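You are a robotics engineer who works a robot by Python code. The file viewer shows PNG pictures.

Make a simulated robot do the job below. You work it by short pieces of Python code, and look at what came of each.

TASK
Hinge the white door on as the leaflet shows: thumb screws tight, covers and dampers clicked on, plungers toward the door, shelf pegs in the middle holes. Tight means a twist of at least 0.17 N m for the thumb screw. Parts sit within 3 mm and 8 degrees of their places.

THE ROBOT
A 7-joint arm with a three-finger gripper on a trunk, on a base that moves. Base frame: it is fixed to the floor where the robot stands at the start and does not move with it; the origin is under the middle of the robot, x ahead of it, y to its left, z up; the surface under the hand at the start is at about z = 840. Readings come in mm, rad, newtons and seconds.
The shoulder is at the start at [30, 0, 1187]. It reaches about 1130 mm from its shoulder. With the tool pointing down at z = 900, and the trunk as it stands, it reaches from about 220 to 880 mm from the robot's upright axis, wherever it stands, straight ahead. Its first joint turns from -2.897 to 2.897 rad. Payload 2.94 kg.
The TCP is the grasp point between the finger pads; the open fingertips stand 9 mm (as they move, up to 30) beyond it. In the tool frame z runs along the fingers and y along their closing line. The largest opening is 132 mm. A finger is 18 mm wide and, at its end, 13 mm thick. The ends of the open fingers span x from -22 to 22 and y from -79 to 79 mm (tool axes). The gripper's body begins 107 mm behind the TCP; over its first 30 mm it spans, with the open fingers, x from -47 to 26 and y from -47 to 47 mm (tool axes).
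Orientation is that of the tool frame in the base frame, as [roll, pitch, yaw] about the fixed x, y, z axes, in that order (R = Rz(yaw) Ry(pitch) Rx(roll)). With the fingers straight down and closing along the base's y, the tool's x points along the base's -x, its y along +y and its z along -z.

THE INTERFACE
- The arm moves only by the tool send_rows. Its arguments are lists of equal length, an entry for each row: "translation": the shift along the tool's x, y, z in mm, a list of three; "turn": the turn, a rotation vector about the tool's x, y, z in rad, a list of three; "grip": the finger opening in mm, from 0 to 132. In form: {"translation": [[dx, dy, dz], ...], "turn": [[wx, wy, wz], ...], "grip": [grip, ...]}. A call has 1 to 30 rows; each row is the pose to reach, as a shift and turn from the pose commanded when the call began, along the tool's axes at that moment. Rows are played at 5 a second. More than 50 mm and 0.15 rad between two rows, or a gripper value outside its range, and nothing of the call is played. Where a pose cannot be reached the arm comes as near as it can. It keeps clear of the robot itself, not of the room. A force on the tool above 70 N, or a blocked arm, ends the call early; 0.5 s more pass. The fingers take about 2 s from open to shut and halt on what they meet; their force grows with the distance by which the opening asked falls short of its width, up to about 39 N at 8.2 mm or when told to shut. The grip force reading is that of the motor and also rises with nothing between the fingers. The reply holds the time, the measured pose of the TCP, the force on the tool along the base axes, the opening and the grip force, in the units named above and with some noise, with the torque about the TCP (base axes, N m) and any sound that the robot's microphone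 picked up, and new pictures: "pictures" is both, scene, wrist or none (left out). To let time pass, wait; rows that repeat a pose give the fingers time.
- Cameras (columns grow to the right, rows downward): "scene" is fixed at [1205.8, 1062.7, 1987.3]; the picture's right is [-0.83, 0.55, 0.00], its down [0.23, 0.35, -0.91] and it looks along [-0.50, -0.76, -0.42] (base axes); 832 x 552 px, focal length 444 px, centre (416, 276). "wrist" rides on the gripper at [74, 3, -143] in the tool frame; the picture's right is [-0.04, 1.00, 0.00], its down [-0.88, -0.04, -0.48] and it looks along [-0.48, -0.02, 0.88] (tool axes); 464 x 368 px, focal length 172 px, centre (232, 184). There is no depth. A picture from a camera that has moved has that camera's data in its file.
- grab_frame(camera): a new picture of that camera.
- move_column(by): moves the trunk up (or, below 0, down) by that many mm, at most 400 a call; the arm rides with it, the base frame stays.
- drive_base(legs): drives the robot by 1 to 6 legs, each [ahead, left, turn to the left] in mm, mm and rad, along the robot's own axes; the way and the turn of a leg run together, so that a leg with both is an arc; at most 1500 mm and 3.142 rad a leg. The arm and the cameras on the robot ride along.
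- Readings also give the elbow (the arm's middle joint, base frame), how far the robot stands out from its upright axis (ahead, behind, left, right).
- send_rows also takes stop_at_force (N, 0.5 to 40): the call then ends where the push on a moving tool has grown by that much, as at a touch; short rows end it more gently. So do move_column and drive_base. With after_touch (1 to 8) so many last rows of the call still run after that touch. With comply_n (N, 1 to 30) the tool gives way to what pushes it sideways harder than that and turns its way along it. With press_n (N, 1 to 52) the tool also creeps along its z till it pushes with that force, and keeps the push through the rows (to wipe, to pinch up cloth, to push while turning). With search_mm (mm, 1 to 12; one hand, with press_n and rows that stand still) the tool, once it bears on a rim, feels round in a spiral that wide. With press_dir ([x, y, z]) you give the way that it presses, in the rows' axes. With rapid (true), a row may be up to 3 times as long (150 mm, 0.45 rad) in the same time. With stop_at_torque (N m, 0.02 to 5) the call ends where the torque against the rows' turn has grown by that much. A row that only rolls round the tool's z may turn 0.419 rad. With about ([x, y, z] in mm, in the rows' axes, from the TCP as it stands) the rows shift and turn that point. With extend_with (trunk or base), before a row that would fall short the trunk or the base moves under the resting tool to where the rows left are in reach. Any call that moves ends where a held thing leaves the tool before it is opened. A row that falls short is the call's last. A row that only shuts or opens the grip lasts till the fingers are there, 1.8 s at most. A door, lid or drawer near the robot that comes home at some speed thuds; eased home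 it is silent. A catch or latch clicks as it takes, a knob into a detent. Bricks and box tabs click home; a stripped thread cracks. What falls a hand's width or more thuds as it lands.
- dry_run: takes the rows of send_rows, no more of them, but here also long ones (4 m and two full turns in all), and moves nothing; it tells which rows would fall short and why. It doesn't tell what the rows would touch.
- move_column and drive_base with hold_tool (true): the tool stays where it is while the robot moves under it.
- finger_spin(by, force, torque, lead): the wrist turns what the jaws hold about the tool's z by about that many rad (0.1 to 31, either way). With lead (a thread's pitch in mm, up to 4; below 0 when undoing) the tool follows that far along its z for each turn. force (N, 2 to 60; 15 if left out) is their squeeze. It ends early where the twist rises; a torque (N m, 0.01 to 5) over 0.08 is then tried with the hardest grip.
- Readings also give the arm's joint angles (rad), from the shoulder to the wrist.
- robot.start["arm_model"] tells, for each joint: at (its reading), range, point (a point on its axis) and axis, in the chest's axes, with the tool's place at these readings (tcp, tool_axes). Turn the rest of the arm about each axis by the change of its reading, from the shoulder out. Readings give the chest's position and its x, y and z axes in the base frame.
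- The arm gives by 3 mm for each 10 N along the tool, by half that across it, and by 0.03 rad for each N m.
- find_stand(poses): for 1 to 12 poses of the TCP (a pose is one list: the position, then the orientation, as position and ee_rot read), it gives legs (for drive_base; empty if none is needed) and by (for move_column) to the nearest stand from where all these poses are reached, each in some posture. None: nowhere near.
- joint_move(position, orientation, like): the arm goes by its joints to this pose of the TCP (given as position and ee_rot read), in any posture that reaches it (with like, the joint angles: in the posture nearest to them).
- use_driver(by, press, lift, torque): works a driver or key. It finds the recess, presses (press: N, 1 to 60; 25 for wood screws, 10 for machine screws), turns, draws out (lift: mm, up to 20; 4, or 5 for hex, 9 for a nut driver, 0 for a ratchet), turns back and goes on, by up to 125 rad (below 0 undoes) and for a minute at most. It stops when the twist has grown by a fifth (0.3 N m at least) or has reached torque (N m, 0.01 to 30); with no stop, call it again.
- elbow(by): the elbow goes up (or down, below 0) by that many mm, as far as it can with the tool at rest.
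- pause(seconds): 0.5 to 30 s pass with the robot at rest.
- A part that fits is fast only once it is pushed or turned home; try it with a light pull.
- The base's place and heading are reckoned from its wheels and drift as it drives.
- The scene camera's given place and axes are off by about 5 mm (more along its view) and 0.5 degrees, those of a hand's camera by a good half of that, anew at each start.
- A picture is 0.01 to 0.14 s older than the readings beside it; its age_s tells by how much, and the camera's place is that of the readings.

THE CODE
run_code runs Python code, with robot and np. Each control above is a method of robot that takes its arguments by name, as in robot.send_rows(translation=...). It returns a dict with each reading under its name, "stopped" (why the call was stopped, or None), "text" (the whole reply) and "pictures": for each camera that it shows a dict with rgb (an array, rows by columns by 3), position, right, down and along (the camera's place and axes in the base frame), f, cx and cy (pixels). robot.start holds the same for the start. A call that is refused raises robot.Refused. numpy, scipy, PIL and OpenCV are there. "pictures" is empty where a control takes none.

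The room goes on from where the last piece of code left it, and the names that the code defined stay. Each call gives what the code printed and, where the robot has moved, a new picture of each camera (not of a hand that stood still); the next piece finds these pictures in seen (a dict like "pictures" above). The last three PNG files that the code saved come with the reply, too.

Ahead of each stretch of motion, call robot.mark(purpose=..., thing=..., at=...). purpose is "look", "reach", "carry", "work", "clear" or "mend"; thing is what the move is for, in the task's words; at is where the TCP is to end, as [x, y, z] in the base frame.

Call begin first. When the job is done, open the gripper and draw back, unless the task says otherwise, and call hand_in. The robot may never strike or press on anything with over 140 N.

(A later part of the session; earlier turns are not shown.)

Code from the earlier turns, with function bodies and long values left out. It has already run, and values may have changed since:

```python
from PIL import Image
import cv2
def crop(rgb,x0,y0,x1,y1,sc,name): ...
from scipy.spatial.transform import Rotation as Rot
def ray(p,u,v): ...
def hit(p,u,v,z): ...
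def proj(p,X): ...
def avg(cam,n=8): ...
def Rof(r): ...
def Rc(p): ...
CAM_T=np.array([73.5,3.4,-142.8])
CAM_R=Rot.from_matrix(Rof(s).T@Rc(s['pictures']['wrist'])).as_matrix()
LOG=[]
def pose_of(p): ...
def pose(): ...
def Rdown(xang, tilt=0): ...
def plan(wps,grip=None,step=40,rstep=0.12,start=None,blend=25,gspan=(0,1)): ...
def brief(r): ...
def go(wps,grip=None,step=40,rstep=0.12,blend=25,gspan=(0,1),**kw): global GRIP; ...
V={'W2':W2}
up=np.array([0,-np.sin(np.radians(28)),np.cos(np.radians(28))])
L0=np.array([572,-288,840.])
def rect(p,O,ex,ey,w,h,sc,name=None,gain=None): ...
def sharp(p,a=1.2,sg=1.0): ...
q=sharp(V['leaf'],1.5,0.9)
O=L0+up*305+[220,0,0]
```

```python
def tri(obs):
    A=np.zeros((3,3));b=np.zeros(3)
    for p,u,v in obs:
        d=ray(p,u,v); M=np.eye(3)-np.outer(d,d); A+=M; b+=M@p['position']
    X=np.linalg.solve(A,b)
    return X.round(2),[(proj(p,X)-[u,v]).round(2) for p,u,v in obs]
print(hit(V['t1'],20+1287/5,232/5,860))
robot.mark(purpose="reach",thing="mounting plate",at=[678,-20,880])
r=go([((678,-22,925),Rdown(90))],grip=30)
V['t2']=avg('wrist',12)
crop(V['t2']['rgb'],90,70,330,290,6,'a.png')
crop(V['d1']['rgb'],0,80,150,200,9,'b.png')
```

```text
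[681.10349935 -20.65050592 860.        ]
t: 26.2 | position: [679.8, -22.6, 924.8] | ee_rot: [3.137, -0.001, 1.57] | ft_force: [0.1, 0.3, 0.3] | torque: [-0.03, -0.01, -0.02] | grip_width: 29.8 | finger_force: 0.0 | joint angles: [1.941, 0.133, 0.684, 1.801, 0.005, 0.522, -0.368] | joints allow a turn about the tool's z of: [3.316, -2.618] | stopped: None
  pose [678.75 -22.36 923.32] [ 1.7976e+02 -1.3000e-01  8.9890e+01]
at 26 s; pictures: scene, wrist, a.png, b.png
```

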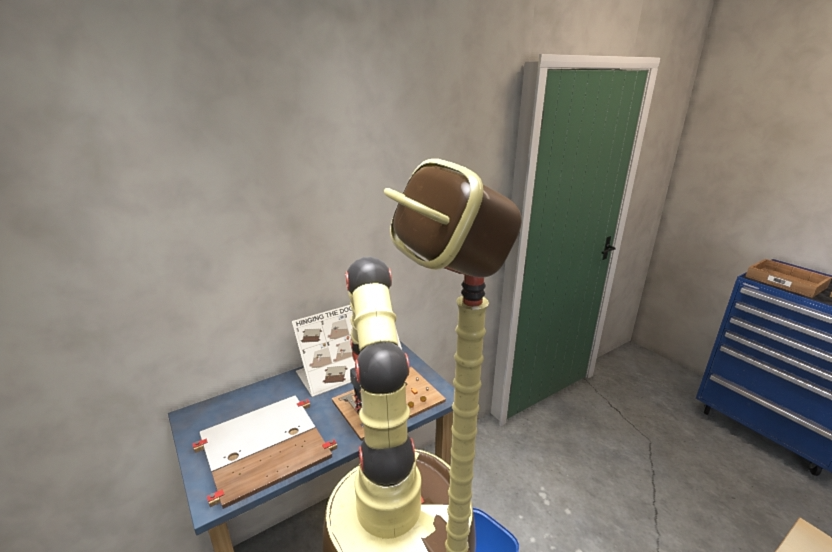

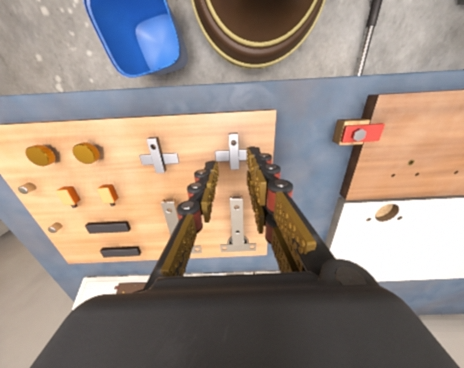

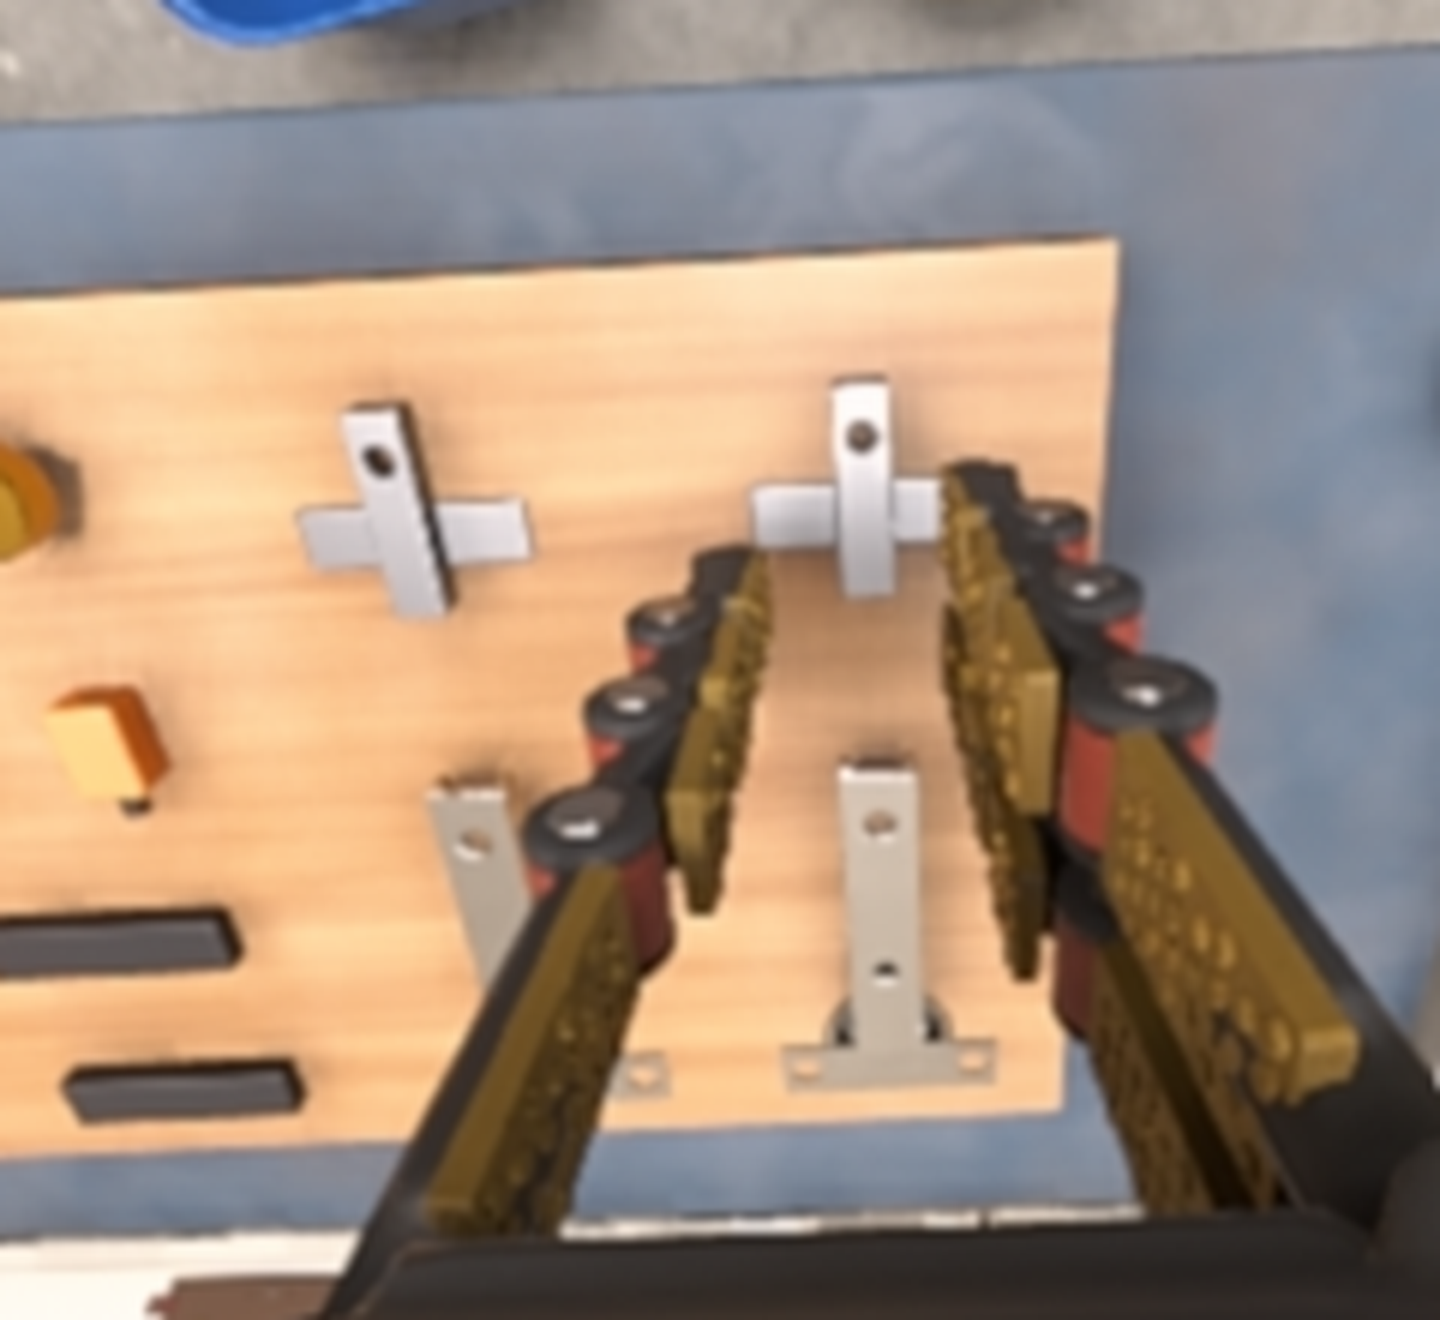

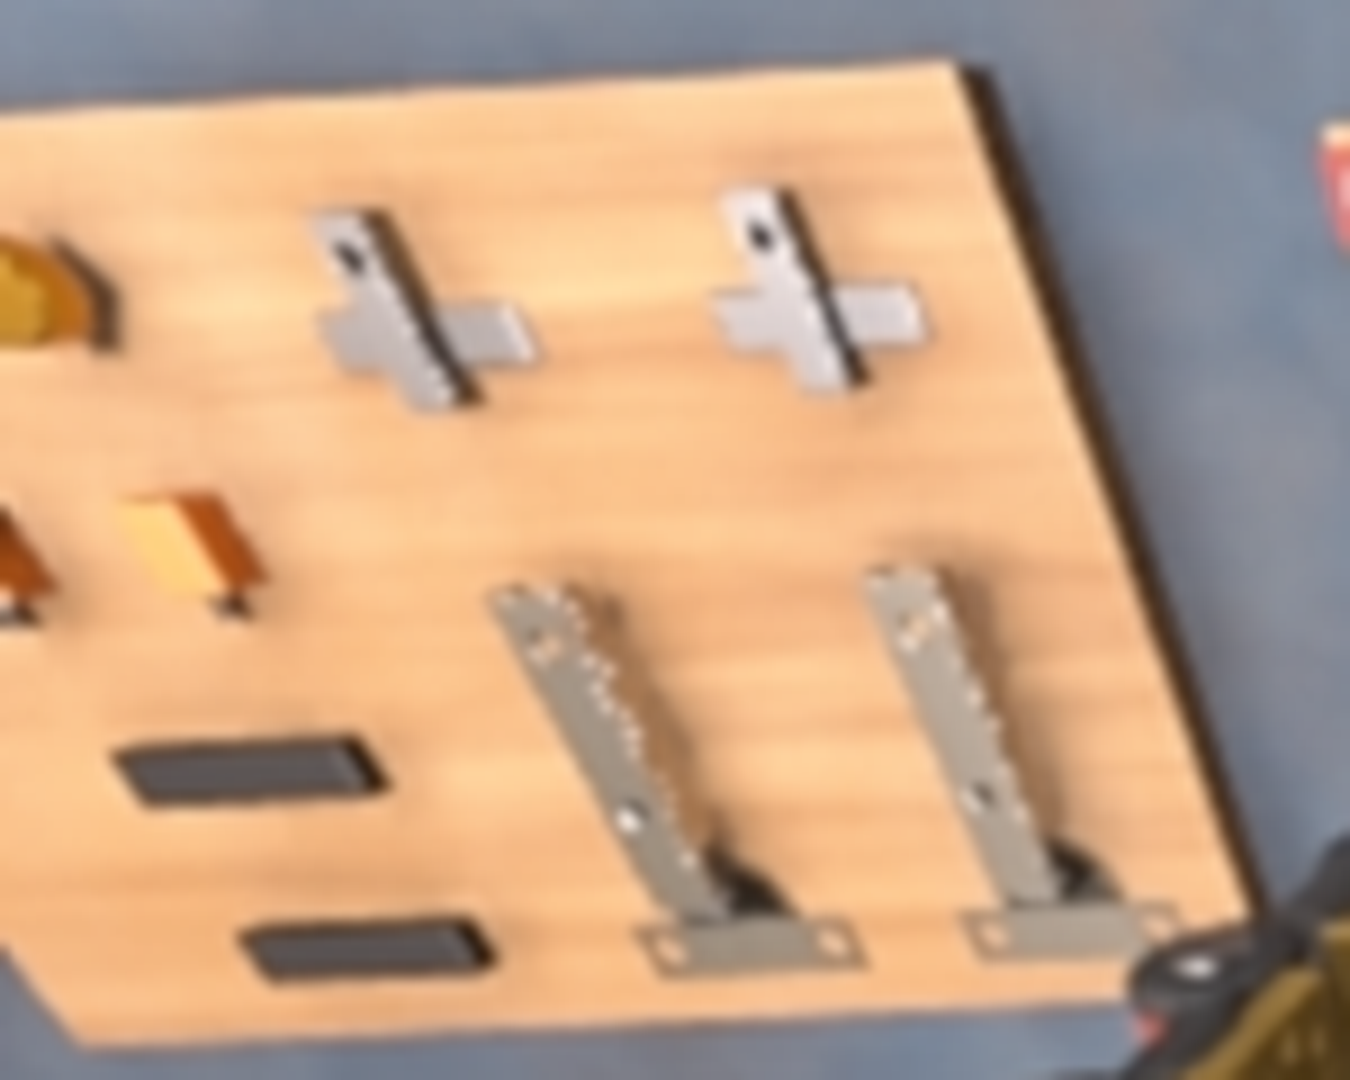

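```python
OBS={}
def add(view,x0,y0,sc,**pts):
    for k,(X,Y) in pts.items(): OBS.setdefault(k,{})[view]=(x0+X/sc,y0+Y/sc)
add('t1',20,0,5,pAh=(1299,128),pAb1=(1277,74),pAb2=(1326,71),pAb3=(1265,312),pAb4=(1309,309),pAw1=(1189,206),pAw2=(1190,271),pAw3=(1383,196),pAw4=(1379,262),
 pBh=(887,149),pBb1=(858,96),pBb2=(906,94),pBb3=(883,327),pBb4=(927,325),pBw1=(805,226),pBw2=(813,292),pBw3=(995,213),pBw4=(999,279),
 hAs=(1272,553),hAd=(1260,718),hAf1=(1173,852),hBs=(930,569),hBd=(947,731),hBf2=(1035,858),trFL=(378,940))
add('t2',90,70,6,pAh=(862,436),pAb1=(833,383),pAb2=(888,380),pAb3=(843,598),pAb4=(894,595),pAw1=(752,487),pAw2=(757,548),
 pBh=(379,461),pBb1=(342,410),pBb2=(394,406),pBb3=(397,616),pBb4=(446,614),pBw1=(298,512),pBw2=(316,570),pBw3=(521,500),pBw4=(532,559),
 hAs=(880,823),hAd=(886,974),hAf1=(806,1066),hAf2=(974,1060),hBs=(474,842),hBf2=(643,1073),trNR=(1119,238))
add('d1',0,80,9,pAh=(760,235),pBh=(348,257),hAs=(916,630),hAd=(980,797),hAf1=(993,935),hAf2=(1157,926),hBs=(544,648),hBd=(631,817),hBf2=(833,942),trNR=(953,60),trFL=(80,1048),
 pAw1=(708,292),pAw2=(735,349),pBw1=(315,315),pBw2=(346,371))
for k,o in OBS.items():
    if len(o)>1: print(k,*tri([(V[v],*uv) for v,uv in o.items()]))
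crop(V['d1']['rgb'],140,60,360,225,7,'a.png')
crop(V['t2']['rgb'],325,85,464,295,6,'b.png')
crop(V['t1']['rgb'],325,0,464,225,6,'c.png')
```

```text
pAh [680.63  -2.97 869.68] [array([ 0.52, -0.7 ]), array([-1.03,  1.51]), array([ 0.39, -0.58])]
pAb1 [676.25   7.57 862.29] [array([0.4 , 0.22]), array([-0.4 , -0.18])]
pAb2 [687.08   7.64 862.7 ] [array([0.24, 0.12]), array([-0.24, -0.11])]
pAb3 [676.31 -37.17 863.9 ] [array([0.1 , 0.05]), array([-0.09, -0.05])]
pAb4 [687.21 -36.95 864.05] [array([0.05, 0.02]), array([-0.05, -0.04])]
pAw1 [657.33 -14.58 862.06] [array([ 0.65, -0.58]), array([-1.31,  1.57]), array([ 0.54, -0.65])]
pAw2 [657.68 -27.43 862.17] [array([ 0.36, -0.42]), array([-0.9 ,  1.26]), array([ 0.44, -0.53])]
pBh [586.78  -3.4  870.73] [array([ 0.37, -0.61]), array([-1.46,  1.7 ]), array([ 0.88, -0.62])]
pBb1 [580.25   7.07 863.01] [array([0.49, 0.41]), array([-0.52, -0.23])]
pBb2 [591.     7.21 863.15] [array([0.16, 0.14]), array([-0.16, -0.08])]
pBb3 [580.05 -36.88 863.45] [array([0.4 , 0.26]), array([-0.41, -0.16])]
pBb4 [591.11 -36.8  863.95] [array([0.21, 0.14]), array([-0.21, -0.09])]
pBw1 [563.69 -15.35 862.91] [array([ 0.29, -0.25]), array([-1.34,  1.66]), array([ 0.8 , -0.75])]
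pBw2 [563.22 -28.24 862.31] [array([ 0.28, -0.34]), array([-1.41,  1.51]), array([ 0.91, -0.61])]
pBw3 [609.86 -14.2  858.05] [array([0.4 , 0.28]), array([-0.41, -0.18])]
pBw4 [609.81 -27.32 858.21] [array([0.29, 0.19]), array([-0.3 , -0.13])]
hAs [681.12 -93.1  871.59] [array([0.21, 0.35]), array([-0.81,  1.49]), array([ 0.42, -1.06])]
hAd [ 681.   -138.61  872.84] [array([0.22, 0.3 ]), array([-0.82,  1.31]), array([ 0.53, -0.93])]
hAf1 [ 657.31 -187.37  858.55] [array([-0.15, -0.11]), array([-0.58,  1.51]), array([ 0.72, -0.79])]
hBs [586.52 -93.44 872.8 ] [array([-0.03,  0.26]), array([-0.9,  1.7]), array([ 0.74, -1.05])]
hBd [ 587.51 -139.21  877.2 ] [array([0.22, 1.19]), array([-0.26, -0.69])]
hBf2 [ 610.1  -187.91  858.47] [array([-0.15, -0.12]), array([-0.7 ,  1.48]), array([ 0.82, -0.74])]
trFL [ 379.58 -208.86  868.18] [array([0.12, 1.06]), array([-0.07, -0.67])]
hAf2 [ 705.41 -186.47  858.76] [array([-0.53,  1.27]), array([ 0.53, -0.74])]
trNR [730.53  29.54 859.81] [array([-0.2,  1. ]), array([-0.08, -0.55])]
at 26 s; pictures: a.png, b.png, c.png
```

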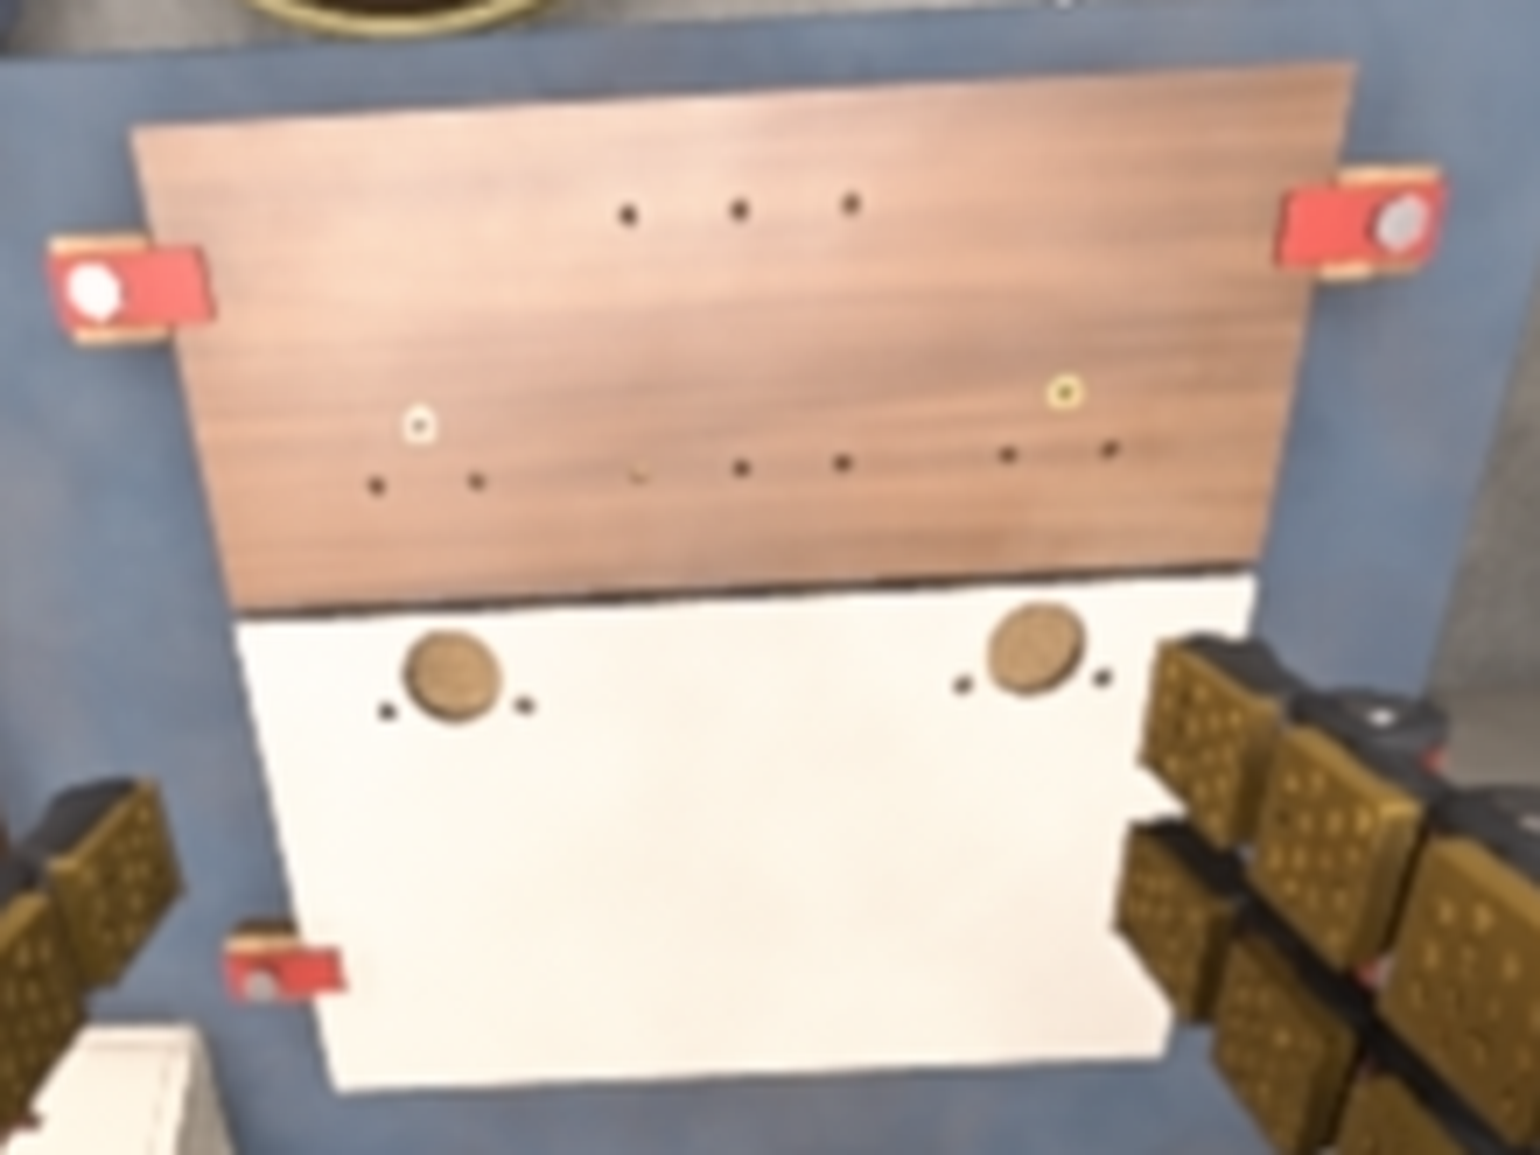

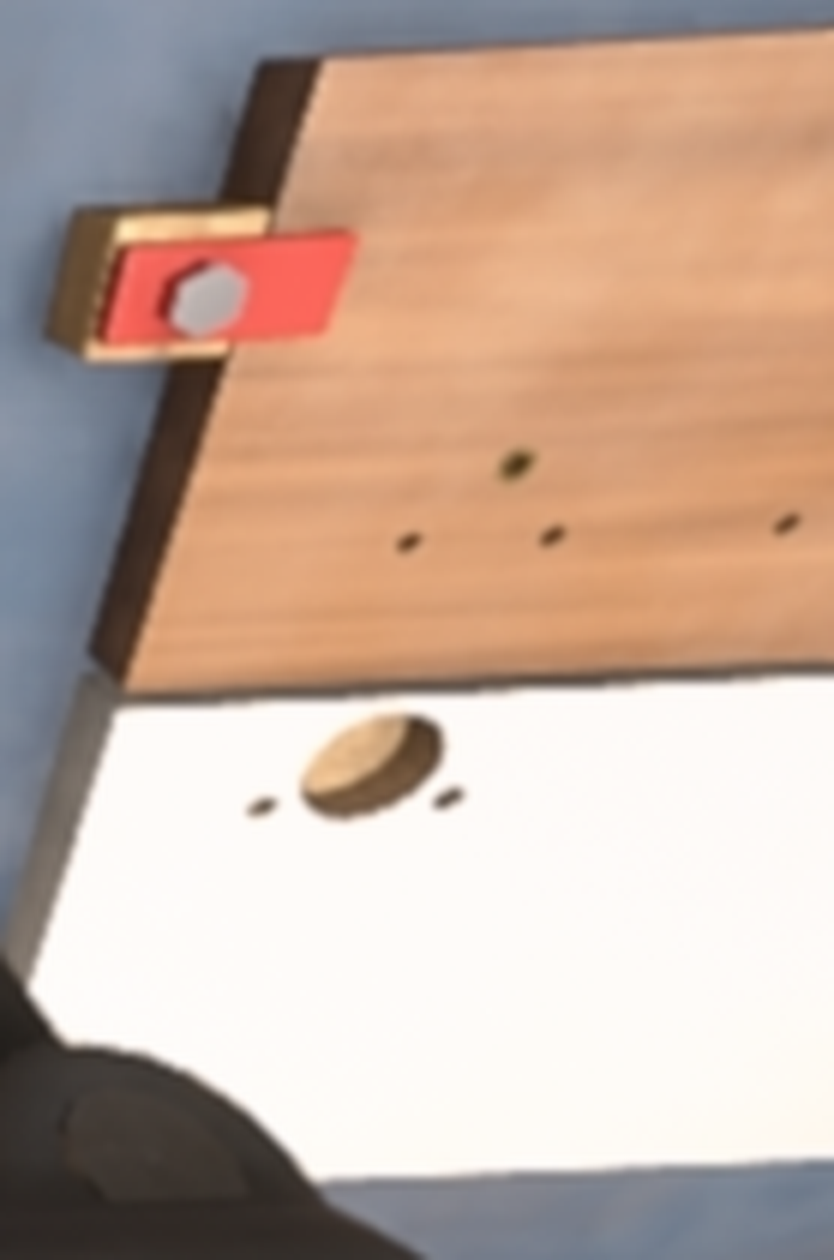

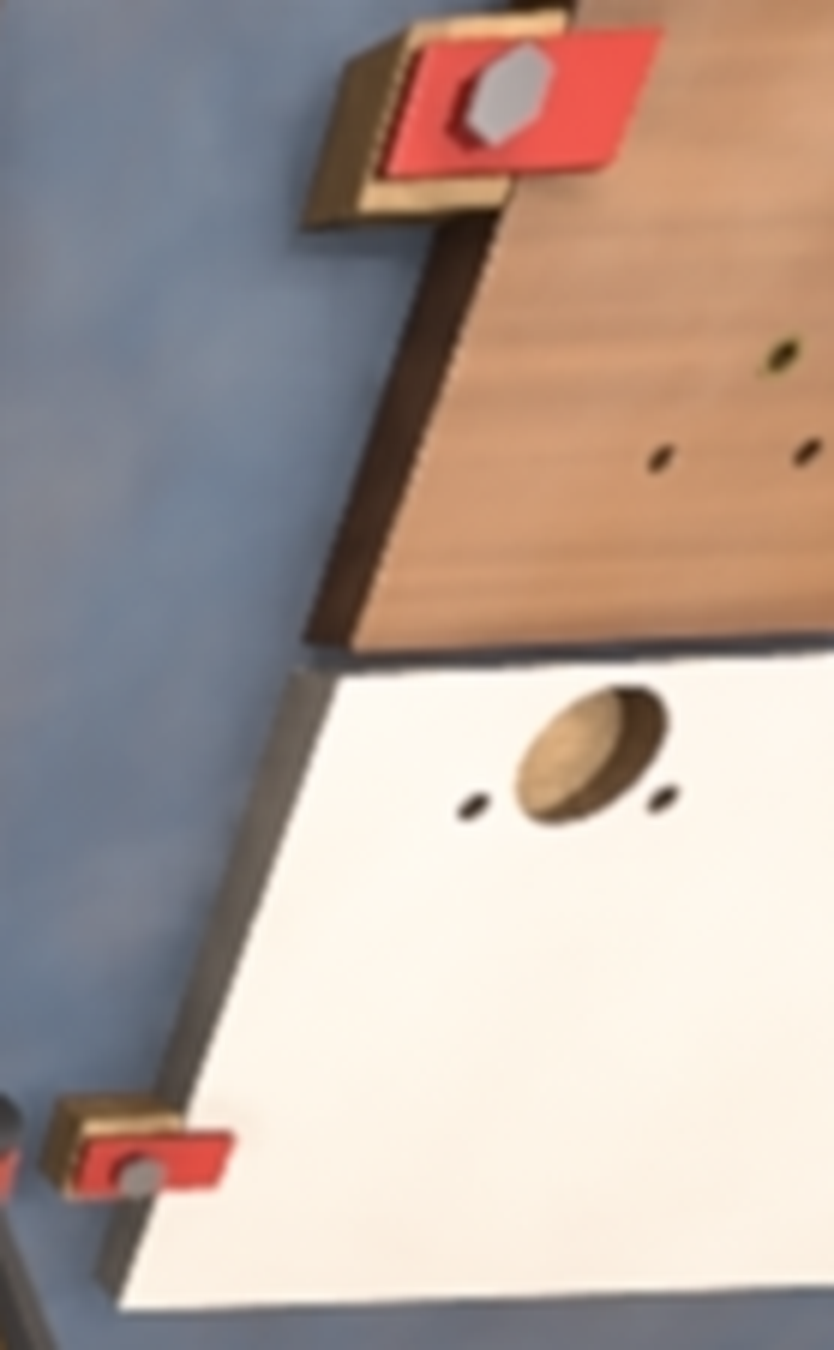

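```python
from scipy.optimize import least_squares
add('d1',140,60,7,c1=(131,128),c2=(1357,63),c3=(233,612),c4=(1257,563),dc1=(237,624),dc2=(1256,574),dc3=(335,1092),dc4=(1163,1056),n1=(628,215),n2=(739,210),n3=(851,204),R1=(376,486),R2=(476,481),f2=(741,468),f3=(842,463),L1=(1008,455),L2=(1110,449),Ri=(419,425),Li=(1065,392),Rd1=(387,712),Rd2=(525,705),Ld1=(963,685),Ld2=(1102,678))
add('t2',325,85,6,c1=(324,58),c3=(123,692),dc1=(115,711),Ri=(516,465),R1=(408,543),R2=(552,536),f1=(787,524),Rd1=(262,807),Rd2=(448,798))
add('t1',325,0,6,c3=(352,651),dc1=(338,679),dc3=(118,1310),Ri=(783,356),R1=(660,459),R2=(807,452),Rd1=(474,806),Rd2=(663,799))
add('W2',80,0,7,Rd2=(343,102),R2=(598,51),f1=(635,283),f2=(657,410),f3=(676,528),n2=(881,400),n3=(891,518),L1=(704,701),L2=(721,799),Li=(762,749),Ld1=(485,686),Ld2=(520,831),dc4=(130,979),dc2=(637,956),c2=(1003,938))
PANEL='c1 c2 c3 c4 dc1 dc2 dc3 dc4 n1 n2 n3 f1 f2 f3 R1 R2 L1 L2 Ri Li Rd1 Rd2 Ld1 Ld2'.split()
SAMEZ=[PANEL,[k for k in OBS if k[0]=='p' and k[2] in 'hb'],[k for k in OBS if k[0]=='p' and k[2]=='w'],['hAs','hAd','hBs','hBd'],['hAf1','hAf2','hBf2'],['trFL','trNR']]
def bundle(sp=1.0,sr=0.002,sf=0.01,sk=0.02,verbose=True):
    global MAP,CAL,POSE
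    names=[k for k,o in OBS.items() if len(o)>1]; views=sorted({v for k in names for v in OBS[k]})
    X0=np.array([tri([(V[v],*uv) for v,uv in OBS[k].items()])[0] for k in names])
    pi=np.array([i for i,k in enumerate(names) for v in OBS[k]]); vi=np.array([views.index(v) for k in names for v in OBS[k]]); uv=np.array([OBS[k][v] for k in names for v in OBS[k]])
    C0=np.array([V[v]['position'] for v in views]); R0=Rot.from_matrix([Rc(V[v]) for v in views]).as_matrix()
    nv=len(views); gs=[[names.index(k) for k in g if k in names] for g in SAMEZ]
    def unpack(x):
        e=x[:8]; d=x[8:8+6*nv].reshape(nv,6); X=X0+x[8+6*nv:].reshape(-1,3)
        C=C0+R0@(CAM_R.T@e[:3])+d[:,:3]; R=R0@Rot.from_rotvec(e[3:6]+d[:,3:]).as_matrix()
        return e,d,X,C,R
    def res(x):
        e,d,X,C,R=unpack(x)
        q=np.einsum('nij,ni->nj',R[vi],X[pi]-C[vi]); m=q[:,:2]/q[:,2:]
        m=m*(1+e[7]*(m**2).sum(1,keepdims=True))
        r1=(m*172.4*(1+e[6])+[232,184]-uv)/0.2
        return np.r_[r1.ravel(),e[:3]/3,e[3:6]/0.005,e[6]/sf,e[7]/sk,d[:,:3].ravel()/sp,d[:,3:].ravel()/sr,np.concatenate([(X[g,2]-X[g,2].mean())/0.15 for g in gs if g])]
    o=least_squares(res,np.zeros(8+6*nv+X0.size),loss='soft_l1',f_scale=2,x_scale='jac')
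    e,d,X,C,R=unpack(o.x); MAP=dict(zip(names,X)); CAL=e; POSE={v:(C[i],R[i]) for i,v in enumerate(views)}
    sd=np.sqrt(np.diag(np.linalg.inv(o.jac.T@o.jac)))
    rr=o.fun[:uv.size].reshape(-1,2)*0.2
    print('rms',np.sqrt((rr**2).mean()).round(3),'cal',e.round(4),'sd',sd[:8].round(4))
    for i in np.where(np.abs(rr).max(1)>0.55)[0]: print('  out',names[pi[i]],views[vi[i]],rr[i].round(2))
    if verbose:
        for i,v in enumerate(views): print(v,d[i,:3].round(2),d[i,3:].round(4))
np.set_printoptions(suppress=True,linewidth=160)
bundle()
for k,x in MAP.items(): print(k,x.round(2))
```

```text
rms 0.138 cal [ 0.2712 -0.303  -0.0195  0.0003  0.0043  0.0056  0.0014  0.0002] sd [1.7836 1.2809 2.9994 0.0023 0.0024 0.003  0.0045 0.001 ]
W2 [ 0.   -0.03 -0.49] [0.0003 0.0006 0.0002]
d1 [ 0.47  0.33 -0.03] [0.0004 0.0016 0.0017]
t1 [-0.09 -0.07 -0.23] [ 0.0001 -0.0009 -0.0002]
t2 [-0.38 -0.23  0.78] [-0.0008 -0.0005 -0.0009]
pAh [682.2   -2.62 865.02]
pAb1 [676.81   7.13 864.82]
pAb2 [687.6    7.21 864.84]
pAb3 [676.89 -37.3  864.92]
pAb4 [687.79 -37.13 864.93]
pAw1 [658.61 -14.36 858.24]
pAw2 [658.89 -27.38 858.31]
pBh [586.66  -2.66 865.03]
pBb1 [581.73   7.03 864.86]
pBb2 [592.3    7.07 864.86]
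pBb3 [581.28 -36.59 864.89]
pBb4 [592.11 -36.62 864.92]
pBw1 [563.77 -14.69 858.28]
pBw2 [563.54 -27.8  858.25]
pBw3 [610.74 -14.13 858.35]
pBw4 [610.61 -27.25 858.36]
hAs [682.44 -93.11 869.39]
hAd [ 682.15 -139.42  869.55]
hAf1 [ 658.28 -188.    855.95]
hBs [587.07 -93.31 869.44]
hBd [ 587.08 -139.5   869.48]
hBf2 [ 610.9  -188.19  855.93]
trFL [ 370.54 -212.07  855.1 ]
hAf2 [ 706.52 -187.43  855.99]
trNR [732.47  29.73 855.09]
c1 [842.43  39.43 857.17]
c2 [1182.69   39.09  857.19]
c3 [842.48 -98.14 857.22]
dc1 [ 841.89 -104.01  857.1 ]
dc2 [1182.91 -102.65  857.18]
dc3 [ 842.18 -301.66  857.17]
dc4 [1183.47 -301.23  857.18]
n2 [1012.5    11.33  857.18]
n3 [1044.53   11.25  857.19]
R1 [896.3  -60.7  857.21]
R2 [928.34 -60.61 857.2 ]
f2 [1012.36  -60.49  857.18]
f3 [1044.34  -60.54  857.18]
L1 [1096.39  -60.63  857.19]
L2 [1128.54  -60.32  857.19]
Ri [912.62 -42.68 857.25]
Li [1112.42  -42.71  857.19]
Rd1 [ 888.36 -136.69  857.19]
Rd2 [ 936.31 -136.67  857.16]
Ld1 [1088.38 -136.47  857.19]
Ld2 [1136.28 -136.35  857.19]
f1 [980.5  -60.51 857.19]
at 26 s; pictures: none, as the robot has not moved
```

```python
def ext():
    return CAM_T+CAL[:3],CAM_R@Rot.from_rotvec(CAL[3:6]).as_matrix()
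def mk(C,R,rgb=None): return dict(position=C,right=R[:,0],down=R[:,1],along=R[:,2],f=172.4*(1+CAL[6]),cx=232.,cy=184.,rgb=rgb)
def cv(v): return mk(*POSE[v],V[v]['rgb'])
def hitax(p,u,v,ax,val):
    d=ray(p,u,v); return p['position']+d*(val-p['position'][ax])/d[ax]
def zoom(p,x0,y0,x1,y1,sc,name,pts=None,lines=None,gam=1):
    im=Image.fromarray((255*(np.clip(p['rgb'],0,255)/255)**gam).round().astype(np.uint8)).resize(((x1-x0)*sc,(y1-y0)*sc),Image.BICUBIC,box=(x0,y0,x1,y1)); im=np.array(im)
    for X in (pts if pts is not None else []):
        q=(proj(p,X)-[x0,y0])*sc
        if np.abs(q).max()<5000: cv2.drawMarker(im,(int(q[0]),int(q[1])),(0,255,0),cv2.MARKER_CROSS,12,1)
    for Lx in (lines or []):
        q=(proj(p,np.array(Lx))-[x0,y0])*sc; cv2.polylines(im,[q.astype(np.int32)],True,(0,255,255),1,cv2.LINE_AA)
    if name: Image.fromarray(im).save(name)
    return im
TC=mk(*ext())
print(hitax(TC,90+757/6,70+548/6,0,9),hitax(TC,90+945/6,70+466/6,0,22))
print(hitax(TC,20+888/5,814/5,0,9),hitax(TC,20+1235/5,738/5,0,22))
print(hitax(TC,140+155/7,60+782/7,0,9),hitax(TC,140+185/7,60+890/7,0,-9),hitax(TC,140+1158/7,60+645/7,0,22),hitax(TC,140+1140/7,60+765/7,0,4),hitax(TC,140+1130/7,60+824/7,0,-4),hitax(TC,140+1113/7,60+928/7,0,-22))
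zoom(V['t2'],180,125,290,235,12,'a.png',gam=0.7);
```

```text
[  9.         -15.63061528  28.59655734] [22.         17.44901365 28.97844743]
[  9.         -34.97551381  26.80888296] [22.         36.68835151 26.07487147]
[  9.         -65.58949265   7.57794622] [ -9.         -66.27991386   9.62218446] [22.         67.65526121  6.96642636] [ 4.         68.98330607  9.61998995] [-4.         68.04030095  7.58575014] [-22.          68.74502121   9.28645667]
at 26 s; pictures: a.png
```

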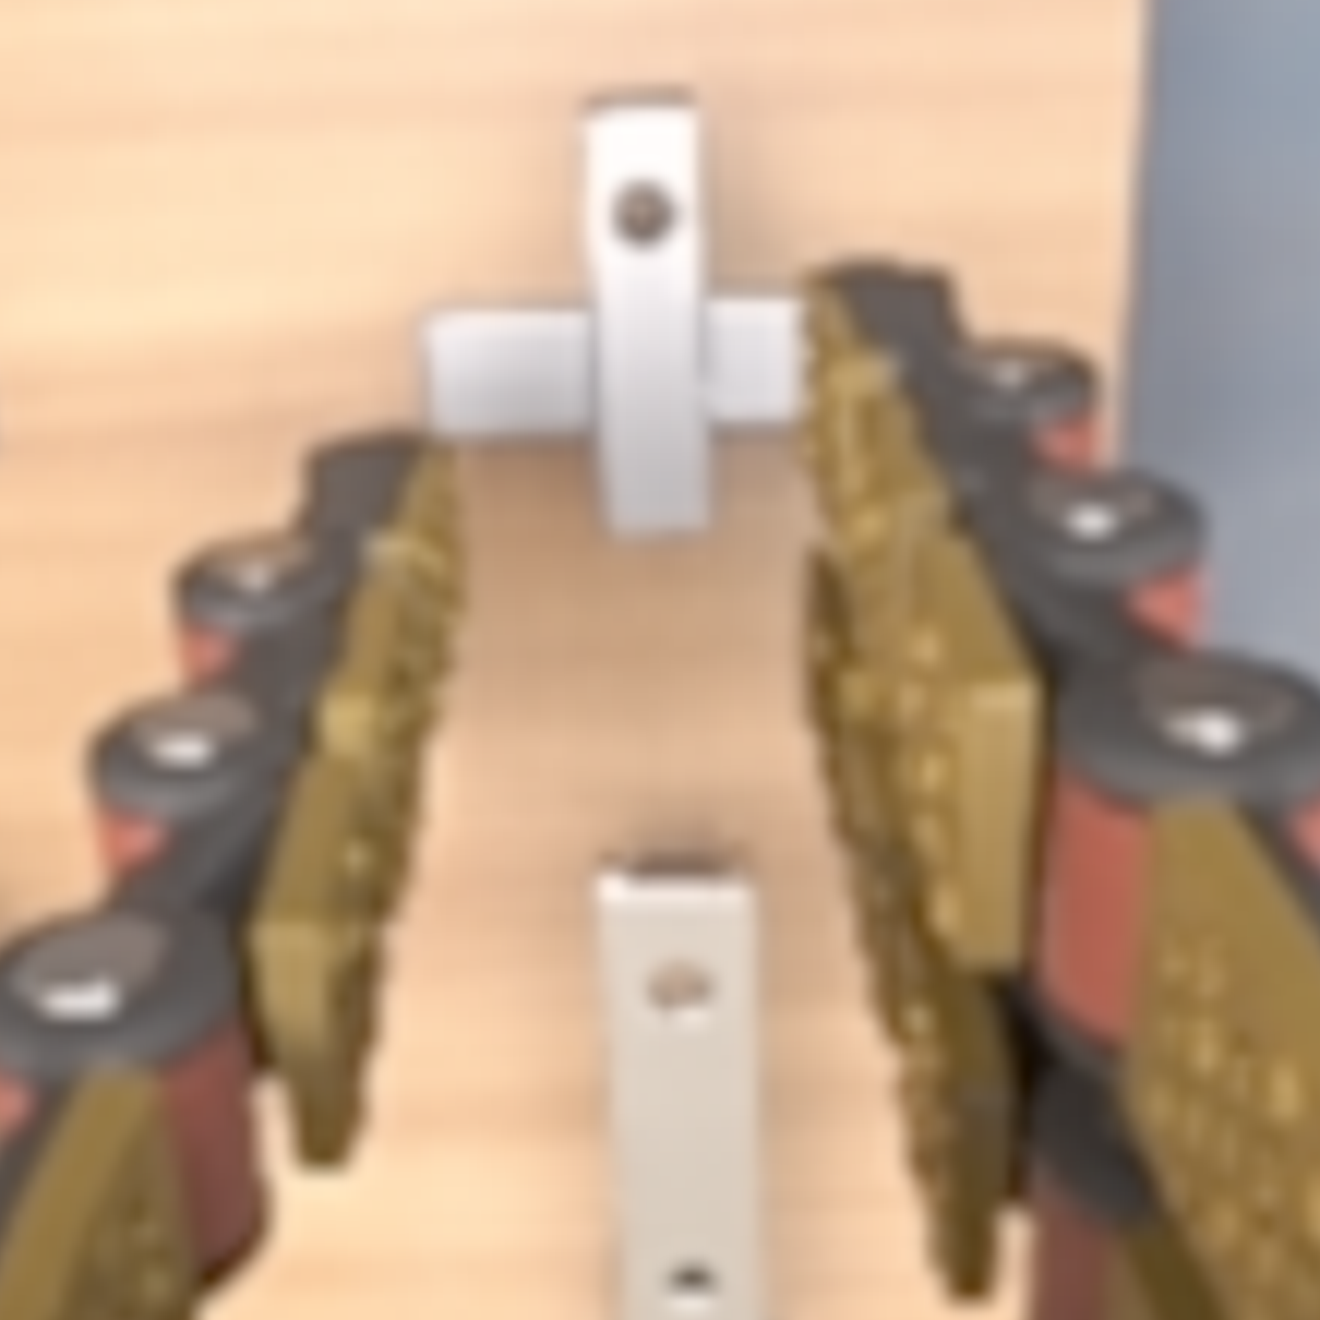

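```python
from scipy.ndimage import map_coordinates
EXT_T,EXT_R=ext(); EXT_T=EXT_T-np.array([0,1.0,0]); TC=mk(EXT_T,EXT_R)
def gray(p): return p['rgb']@np.array([.45,.4,.15])
def samp(g,uv): return map_coordinates(g,[uv[...,1]-.5,uv[...,0]-.5],order=3,mode='nearest')
def box(x0,x1,y0,y1,z0,z1): return np.array([[x,y,z] for x in(x0,x1) for y in(y0,y1) for z in(z0,z1)],float)
def gmask(w,extra=None):
    m=np.zeros((368,464),np.uint8); h=w/2
    Bs=[box(-11,11,-h-24,-h+1,-50,31),box(-24,24,h-1,h+24,-50,31),np.r_[box(-11,11,-h-24,-h+1,-50,-45),box(-11,11,-50,-22,-105,-100)],np.r_[box(-24,24,h-1,h+24,-50,-45),box(-24,24,22,50,-105,-100)]]+(extra or [])
    for B in Bs: cv2.fillConvexPoly(m,cv2.convexHull(proj(TC,B).astype(np.int32)),1)
    cv2.fillPoly(m,[np.array([[20,368],[70,295],[150,272],[315,266],[335,254],[365,258],[410,295],[464,355],[464,368]])],1)
    return cv2.dilate(m,np.ones((5,5),np.uint8))>0
def free(m,uv,mg=4):
    ok=(uv[:,0]>mg)&(uv[:,0]<464-mg)&(uv[:,1]>mg)&(uv[:,1]<368-mg)
    ok[ok]=~m[uv[ok,1].astype(int),uv[ok,0].astype(int)]; return ok
def edge_obs(p,g,m,X,N,rng=3,thr=8,sign=1):
    # X points on an edge, N their outward directions; sign=1: bright inside
    ok=((X-p['position'])@p['along']>30); X=X[ok];N=N[ok]
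    uv=proj(p,X); ok=free(m,uv); X=X[ok];N=N[ok];uv=uv[ok]
    if len(X)==0: return []
    t=proj(p,X+np.cross([0,0,1.],N)*.2)-uv; n=np.c_[t[:,1],-t[:,0]]; n/=np.linalg.norm(n,axis=1,keepdims=True)
    n*=np.sign(((proj(p,X+N*.2)-uv)*n).sum(1))[:,None]
    ds=np.arange(-rng,rng+.01,.1); I=samp(g,uv[:,None]+ds[None,:,None]*n[:,None]); G=-np.gradient(I,.1,axis=1); G=G*sign if sign else np.abs(G)
    out=[]
    for i in range(len(X)):
        j=G[i].argmax()
        if G[i,j]>thr and 3<j<len(ds)-4:
            sl=slice(max(0,j-12),j+13); w_=np.clip(G[i,sl]-.5*G[i,j],0,None)
            out.append((X[i],uv[i]+n[i]*(w_@ds[sl]/w_.sum()),n[i]))
    return out
def seg(A,B,st=8,mg=4):
    A=np.array(A,float);B=np.array(B,float);Ln=np.linalg.norm(B-A);d=(B-A)/Ln
    X=A+np.linspace(mg,Ln-mg,max(2,int(Ln/st)))[:,None]*d; return X,np.tile(np.cross(d,[0,0,1.]),(len(X),1))
def circ(p,g,X,rad,sign=-1,rng=3.0,srch=3):
    # centre of a round hole/disc in its plane, by matching a blurred disc
    n=int((rad+srch+4)*4); a=np.arange(-n,n+1)/4; G=np.array(X)+np.stack([*np.meshgrid(a,a),np.zeros((len(a),)*2)],-1)
    I=samp(g,proj(p,G)).astype(np.float32); k=int((rad+2.5)*4); b=np.arange(-k,k+1)/4; rr=np.hypot(*np.meshgrid(b,b))
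    K=((rad-rr)*np.exp(-(rr-rad)**2/2/1.0**2)); K[K<0]*=-K[K>0].sum()/K[K<0].sum(); K=(K/K[K>0].sum()*sign).astype(np.float32)
    S_=cv2.filter2D(I,-1,K); c=int(srch*4); sub=S_[n-c:n+c+1,n-c:n+c+1]; j,i=np.unravel_index(sub.argmax(),sub.shape); j+=n-c;i+=n-c
    pk=lambda l,m_,r_:.5*(l-r_)/(l-2*m_+r_-1e-9)
    return np.array(X)+[(i-n+np.clip(pk(*S_[j,i-1:i+2]),-1,1))/4,(j-n+np.clip(pk(*S_[j-1:j+2,i]),-1,1))/4,0],S_[j,i]
ZP=857.2; ZT=854.8
RECT={'tray':[[370.5,-212,ZT],[732.5,-211,ZT],[732.5,29.7,ZT],[370.5,29,ZT]],'panel':[[842.4,-98.3,ZP],[1182.6,-98,ZP],[1182.6,39.4,ZP],[842.4,39.3,ZP]],'door':[[842.2,-301.7,ZP],[1183,-301.3,ZP],[1183,-102.8,ZP],[842,-103.2,ZP]]}
for v,w in [('W2',132),('d1',132),('t1',70),('t2',30)]:
    p=cv(v); g=gray(p); m=gmask(w)
    for nme,Q in RECT.items():
        o=[]
        for i in range(4):
            X,N=seg(Q[i],Q[(i+1)%4]); E=edge_obs(p,g,m,X,N)
            if len(E)<5: o.append(None); continue
            d=np.array([(hit(p,*e[1],e[0][2])-e[0])@N[0] for e in E]); h=len(d)//2
            o.append((round(np.median(d[:h]),1).item(),round(np.median(d[h:]),1).item(),len(d)))
        print(v,nme,o)
HOLES={k:(np.array([x,y,ZP]),r_) for k,(x,y,r_) in dict(n1=(980.4,11.35,2.5),n2=(1012.4,11.38,2.5),n3=(1044.4,11.4,2.5),f1=(980.4,-60.6,2.5),f2=(1012.4,-60.56,2.5),f3=(1044.4,-60.53,2.5),R1=(896.4,-60.68,2.5),R2=(928.4,-60.65,2.5),L1=(1096.4,-60.48,2.5),L2=(1128.4,-60.45,2.5),Rd1=(888.4,-136.68,3),Rd2=(936.4,-136.63,3),Ld1=(1088.4,-136.48,3),Ld2=(1136.4,-136.43,3)).items()}
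for v,w in [('W2',132),('d1',132),('t1',70),('t2',30)]:
    p=cv(v); g=gray(p); m=gmask(w)
    print(v,{k:((circ(p,g,X,r_)[0]-X)[:2].round(1).tolist(),int(circ(p,g,X,r_)[1])) for k,(X,r_) in HOLES.items() if free(m,proj(p,X[None]))[0]})
im=V['t2']['rgb'].copy(); im[gmask(30)]*=[1,.5,1]; Image.fromarray(im.astype(np.uint8)).save('a.png')
```

```text
W2 tray [None, None, None, None]
W2 panel [(-0.4, -0.7, 32), (0.3, -0.1, 14), (0.2, 0.3, 32), None]
W2 door [(-0.3, -0.2, 33), (0.3, 0.7, 22), (0.3, 0.4, 32), None]
d1 tray [(0.5, 0.7, 34), (0.4, 0.1, 22), (-0.2, 0.0, 26), None]
d1 panel [(-0.3, -0.1, 34), (0.3, 0.0, 14), (0.1, 0.1, 42), (0.3, 0.4, 15)]
d1 door [(-0.1, -0.1, 41), None, (-0.0, -0.0, 34), (0.3, 0.4, 22)]
t1 tray [(0.8, 0.8, 25), (0.3, 0.3, 21), (0.6, 0.6, 6), (0.9, 0.6, 30)]
t1 panel [(-0.2, -0.1, 13), None, None, (0.2, 0.4, 12)]
t1 door [(-0.3, -0.5, 24), None, (-0.3, -0.3, 14), (0.1, 0.2, 17)]
t2 tray [(2.2, 1.8, 22), (0.1, -0.0, 5), (-0.5, -0.4, 39), (1.8, 1.5, 22)]
t2 panel [(0.2, -0.1, 20), None, (0.1, -0.2, 11), (0.1, 0.2, 15)]
t2 door [(-0.6, -1.4, 15), None, (0.1, 0.0, 21), None]
W2 {'n1': ([-0.8, -0.2], 43), 'n2': ([0.3, 0.1], 62), 'n3': ([0.2, -0.0], 49), 'f1': ([0.2, 0.1], 58), 'f2': ([0.1, 0.1], 60), 'f3': ([0.2, 0.0], 45), 'R2': ([0.2, 0.3], 65), 'L1': ([-0.0, 0.1], 35), 'L2': ([0.2, 0.2], 40), 'Rd2': ([0.1, 0.1], 97), 'Ld1': ([0.4, 0.3], 75), 'Ld2': ([0.3, -0.0], 66)}
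d1 {'n1': ([0.0, 0.0], 74), 'n2': ([0.2, -0.1], 67), 'n3': ([0.3, -0.0], 56), 'f1': ([-1.1, -1.9], 14), 'f2': ([0.2, -0.2], 48), 'f3': ([0.1, -0.1], 46), 'R1': ([0.0, -0.0], 50), 'R2': ([-0.2, -0.2], 41), 'L1': ([0.3, -0.1], 42), 'L2': ([0.3, 0.0], 39), 'Rd1': ([0.1, -0.2], 76), 'Rd2': ([0.1, -0.3], 66), 'Ld1': ([0.2, -0.3], 67)}
t1 {'R1': ([0.1, -0.0], 70), 'R2': ([0.2, -0.1], 71), 'Rd1': ([0.1, -0.2], 114), 'Rd2': ([0.0, -0.2], 113)}
t2 {'f1': ([0.2, 0.1], 55), 'R1': ([0.2, 0.0], 63), 'R2': ([0.3, -0.1], 61), 'Rd1': ([0.2, -0.2], 83), 'Rd2': ([0.0, 0.0], 90)}
at 26 s; pictures: a.png
```

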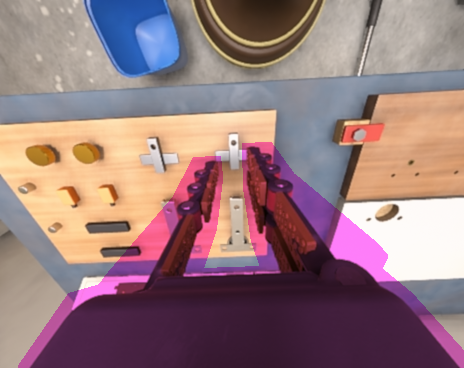

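```python
GW={'W2':132,'d1':132,'t1':70,'t2':30}
HL={k:(np.array(v[:2],float),v[2]) for k,v in dict(n1=(-32,72,2.5),n2=(0,72,2.5),n3=(32,72,2.5),f1=(-32,0,2.5),f2=(0,0,2.5),f3=(32,0,2.5),R1=(-116,0,2.5),R2=(-84,0,2.5),L1=(84,0,2.5),L2=(116,0,2.5),Rd1=(-124,-76,3),Rd2=(-76,-76,3),Ld1=(76,-76,3),Ld2=(124,-76,3)).items()}
# geometry: panel x,y,z,yaw, half length, panel y0,y1, door y0,y1 ; tray x,y,z,yaw,hw,hh ; edge bias
GEO=np.array([1012.5,-60.6,857.2,0.001,170,-37.7,100,-241,-42.3, 551.5,-91.3,855.5,0.002,181,120.5, 0.])
def frame(g,xy,dz=0):
    c,s_=np.cos(g[3]),np.sin(g[3]); xy=np.asarray(xy,float)
    return np.stack([g[0]+c*xy[...,0]-s_*xy[...,1],g[1]+s_*xy[...,0]+c*xy[...,1],g[2]+dz+0*xy[...,0]],-1)
def rects(G):
    q=lambda a,y0,y1:[[-a,y0],[a,y0],[a,y1],[-a,y1]]
    return np.array([frame(G[9:],q(G[13],-G[14],G[14])),frame(G,q(G[4],G[5],G[6])),frame(G,q(G[4],G[7],G[8]))])
FEAT={}; HIDDEN=set()
def feats(p,w,extra=None,rng=3,skip=()):
    g=gray(p); m=gmask(w,extra); Q=rects(GEO); E=[];H=[]
    for a in range(3):
        for i in range(4):
            X,N=seg(Q[a,i],Q[a,(i+1)%4],12)
            if (a,i) in((1,0),(2,2)):
                ok=np.abs(np.abs(X[:,0]-GEO[0])-100)>35; X=X[ok];N=N[ok]
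            E+=[(a,i,*e[1]) for e in edge_obs(p,g,m,X,N,rng)]
    for k,(xy,r_) in HL.items():
        X=frame(GEO,xy)
        if k not in HIDDEN and k not in skip and (X-p['position'])@p['along']>30 and free(m,proj(p,X[None]))[0]:
            Y,sc_=circ(p,g,X,r_,srch=rng+1)
            if sc_>30: H.append((*xy,*proj(p,Y)))
    return np.array(E).reshape(-1,4),np.array(H).reshape(-1,4)
def fres(p,F,G):
    E,H=F; Q=rects(G); a=E[:,0].astype(int);i=E[:,1].astype(int)
    n=np.cross(Q[a,i]-p['position'],Q[a,(i+1)%4]-p['position'])@Rc(p); n/=np.linalg.norm(n[:,:2],axis=1,keepdims=True)
    r1=n[:,0]*(E[:,2]-232)+n[:,1]*(E[:,3]-184)+n[:,2]*p['f']-G[15]
    return np.r_[r1/0.4,(proj(p,frame(G,H[:,:2]))-H[:,2:]).ravel()/0.12]
def bundle(sp=1.0,sr=0.002,verbose=True):
    global MAP,CAL,POSE,GEO
    names=[k for k,o in OBS.items() if len(o)>1 and k not in PANEL and k[:2]!='tr']; views=list(FEAT)
    X0=np.array([tri([(cv(v),*uv) for v,uv in OBS[k].items()])[0] for k in names])
    pi=np.array([i for i,k in enumerate(names) for v in OBS[k]]); vi=np.array([views.index(v) for k in names for v in OBS[k]]); uv=np.array([OBS[k][v] for k in names for v in OBS[k]])
    C0=np.array([V[v]['position'] for v in views]); R0=Rot.from_matrix([Rc(V[v]) for v in views]).as_matrix()
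    nv=len(views); gs=[[names.index(k) for k in g if k in names] for g in SAMEZ]; G0=GEO.copy()
    def unpack(x):
        e=x[:7]; G=G0+x[7:23]; d=x[23:23+6*nv].reshape(nv,6); X=X0+x[23+6*nv:].reshape(-1,3)
        C=C0+R0@(CAM_R.T@e[:3])+d[:,:3]; R=R0@Rot.from_rotvec(e[3:6]+d[:,3:]).as_matrix()
        return e,G,d,X,C,R
    def res(x):
        e,G,d,X,C,R=unpack(x); f=172.4*(1+e[6])
        q=np.einsum('nij,ni->nj',R[vi],X[pi]-C[vi]); m=q[:,:2]/q[:,2:]
        r1=(m*f+[232,184]-uv)/0.25
        r2=[fres(dict(mk(C[i],R[i]),f=f),FEAT[v],G) for i,v in enumerate(views)]
        return np.r_[r1.ravel(),np.concatenate(r2),e[:3]/2,e[3:6]/0.005,e[6]/0.003,d[:,:3].ravel()/sp,d[:,3:].ravel()/sr,np.concatenate([(X[g,2]-X[g,2].mean())/0.15 for g in gs if g])]
    o=least_squares(res,np.zeros(23+6*nv+X0.size),loss='soft_l1',f_scale=1.5,x_scale='jac',max_nfev=40)
    e,GEO,d,X,C,R=unpack(o.x); MAP=dict(zip(names,X)); CAL=e; POSE.update({v:(C[i],R[i]) for i,v in enumerate(views)})
    sd=np.sqrt(np.diag(np.linalg.inv(o.jac.T@o.jac)))
    print('rms',np.sqrt((o.fun**2).mean()).round(3),'cal',e.round(4),'sd',sd[:7].round(4)); print('geo',GEO.round(4))
    if verbose:
        for i,v in enumerate(views): print(v,d[i,:3].round(2),d[i,3:].round(4))
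for v in GW: FEAT[v]=feats(cv(v),GW[v])
bundle()
for k,x in MAP.items(): print(k,x.round(2))
```

```text
rms 0.515 cal [ 0.2005 -0.7816 -0.01   -0.0002  0.0062  0.0065 -0.0011] sd [1.0995 1.0653 1.9998 0.0015 0.002  0.003  0.0022]
geo [1012.4577  -60.4358  858.4163    0.0009  170.1411  -37.0532   99.7025 -240.238   -42.5805  552.2682  -91.219   855.9115    0.0008  180.3568  120.1773
    0.139 ]
W2 [ 0.07 -0.12  0.32] [ 0.0003 -0.0002  0.    ]
d1 [ 0.08  0.43 -0.08] [0.0002 0.0016 0.0011]
t1 [ 0.05  0.03 -0.66] [ 0.     -0.0004  0.    ]
t2 [-0.21 -0.33  0.39] [-0.0006 -0.     -0.0003]
pAh [682.47  -2.56 865.26]
pAb1 [677.09   7.18 865.12]
pAb2 [687.88   7.27 865.14]
pAb3 [677.19 -37.19 865.19]
pAb4 [688.09 -37.03 865.2 ]
pAw1 [658.88 -14.28 858.64]
pAw2 [659.18 -27.28 858.68]
pBh [587.06  -2.63 865.25]
pBb1 [582.18   7.05 865.13]
pBb2 [592.72   7.09 865.14]
pBb3 [581.71 -36.47 865.15]
pBb4 [592.51 -36.49 865.17]
pBw1 [564.27 -14.62 858.65]
pBw2 [564.03 -27.69 858.63]
pBw3 [611.13 -14.06 858.69]
pBw4 [611.01 -27.15 858.69]
hAs [682.68 -92.9  869.94]
hAd [ 682.4  -139.2   870.05]
hAf1 [ 658.57 -187.66  856.59]
hBs [587.51 -93.04 869.96]
hBd [ 587.47 -139.2   870.  ]
hBf2 [ 611.28 -187.78  856.57]
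hAf2 [ 706.71 -187.19  856.62]
at 26 s; pictures: none, as the robot has not moved
```

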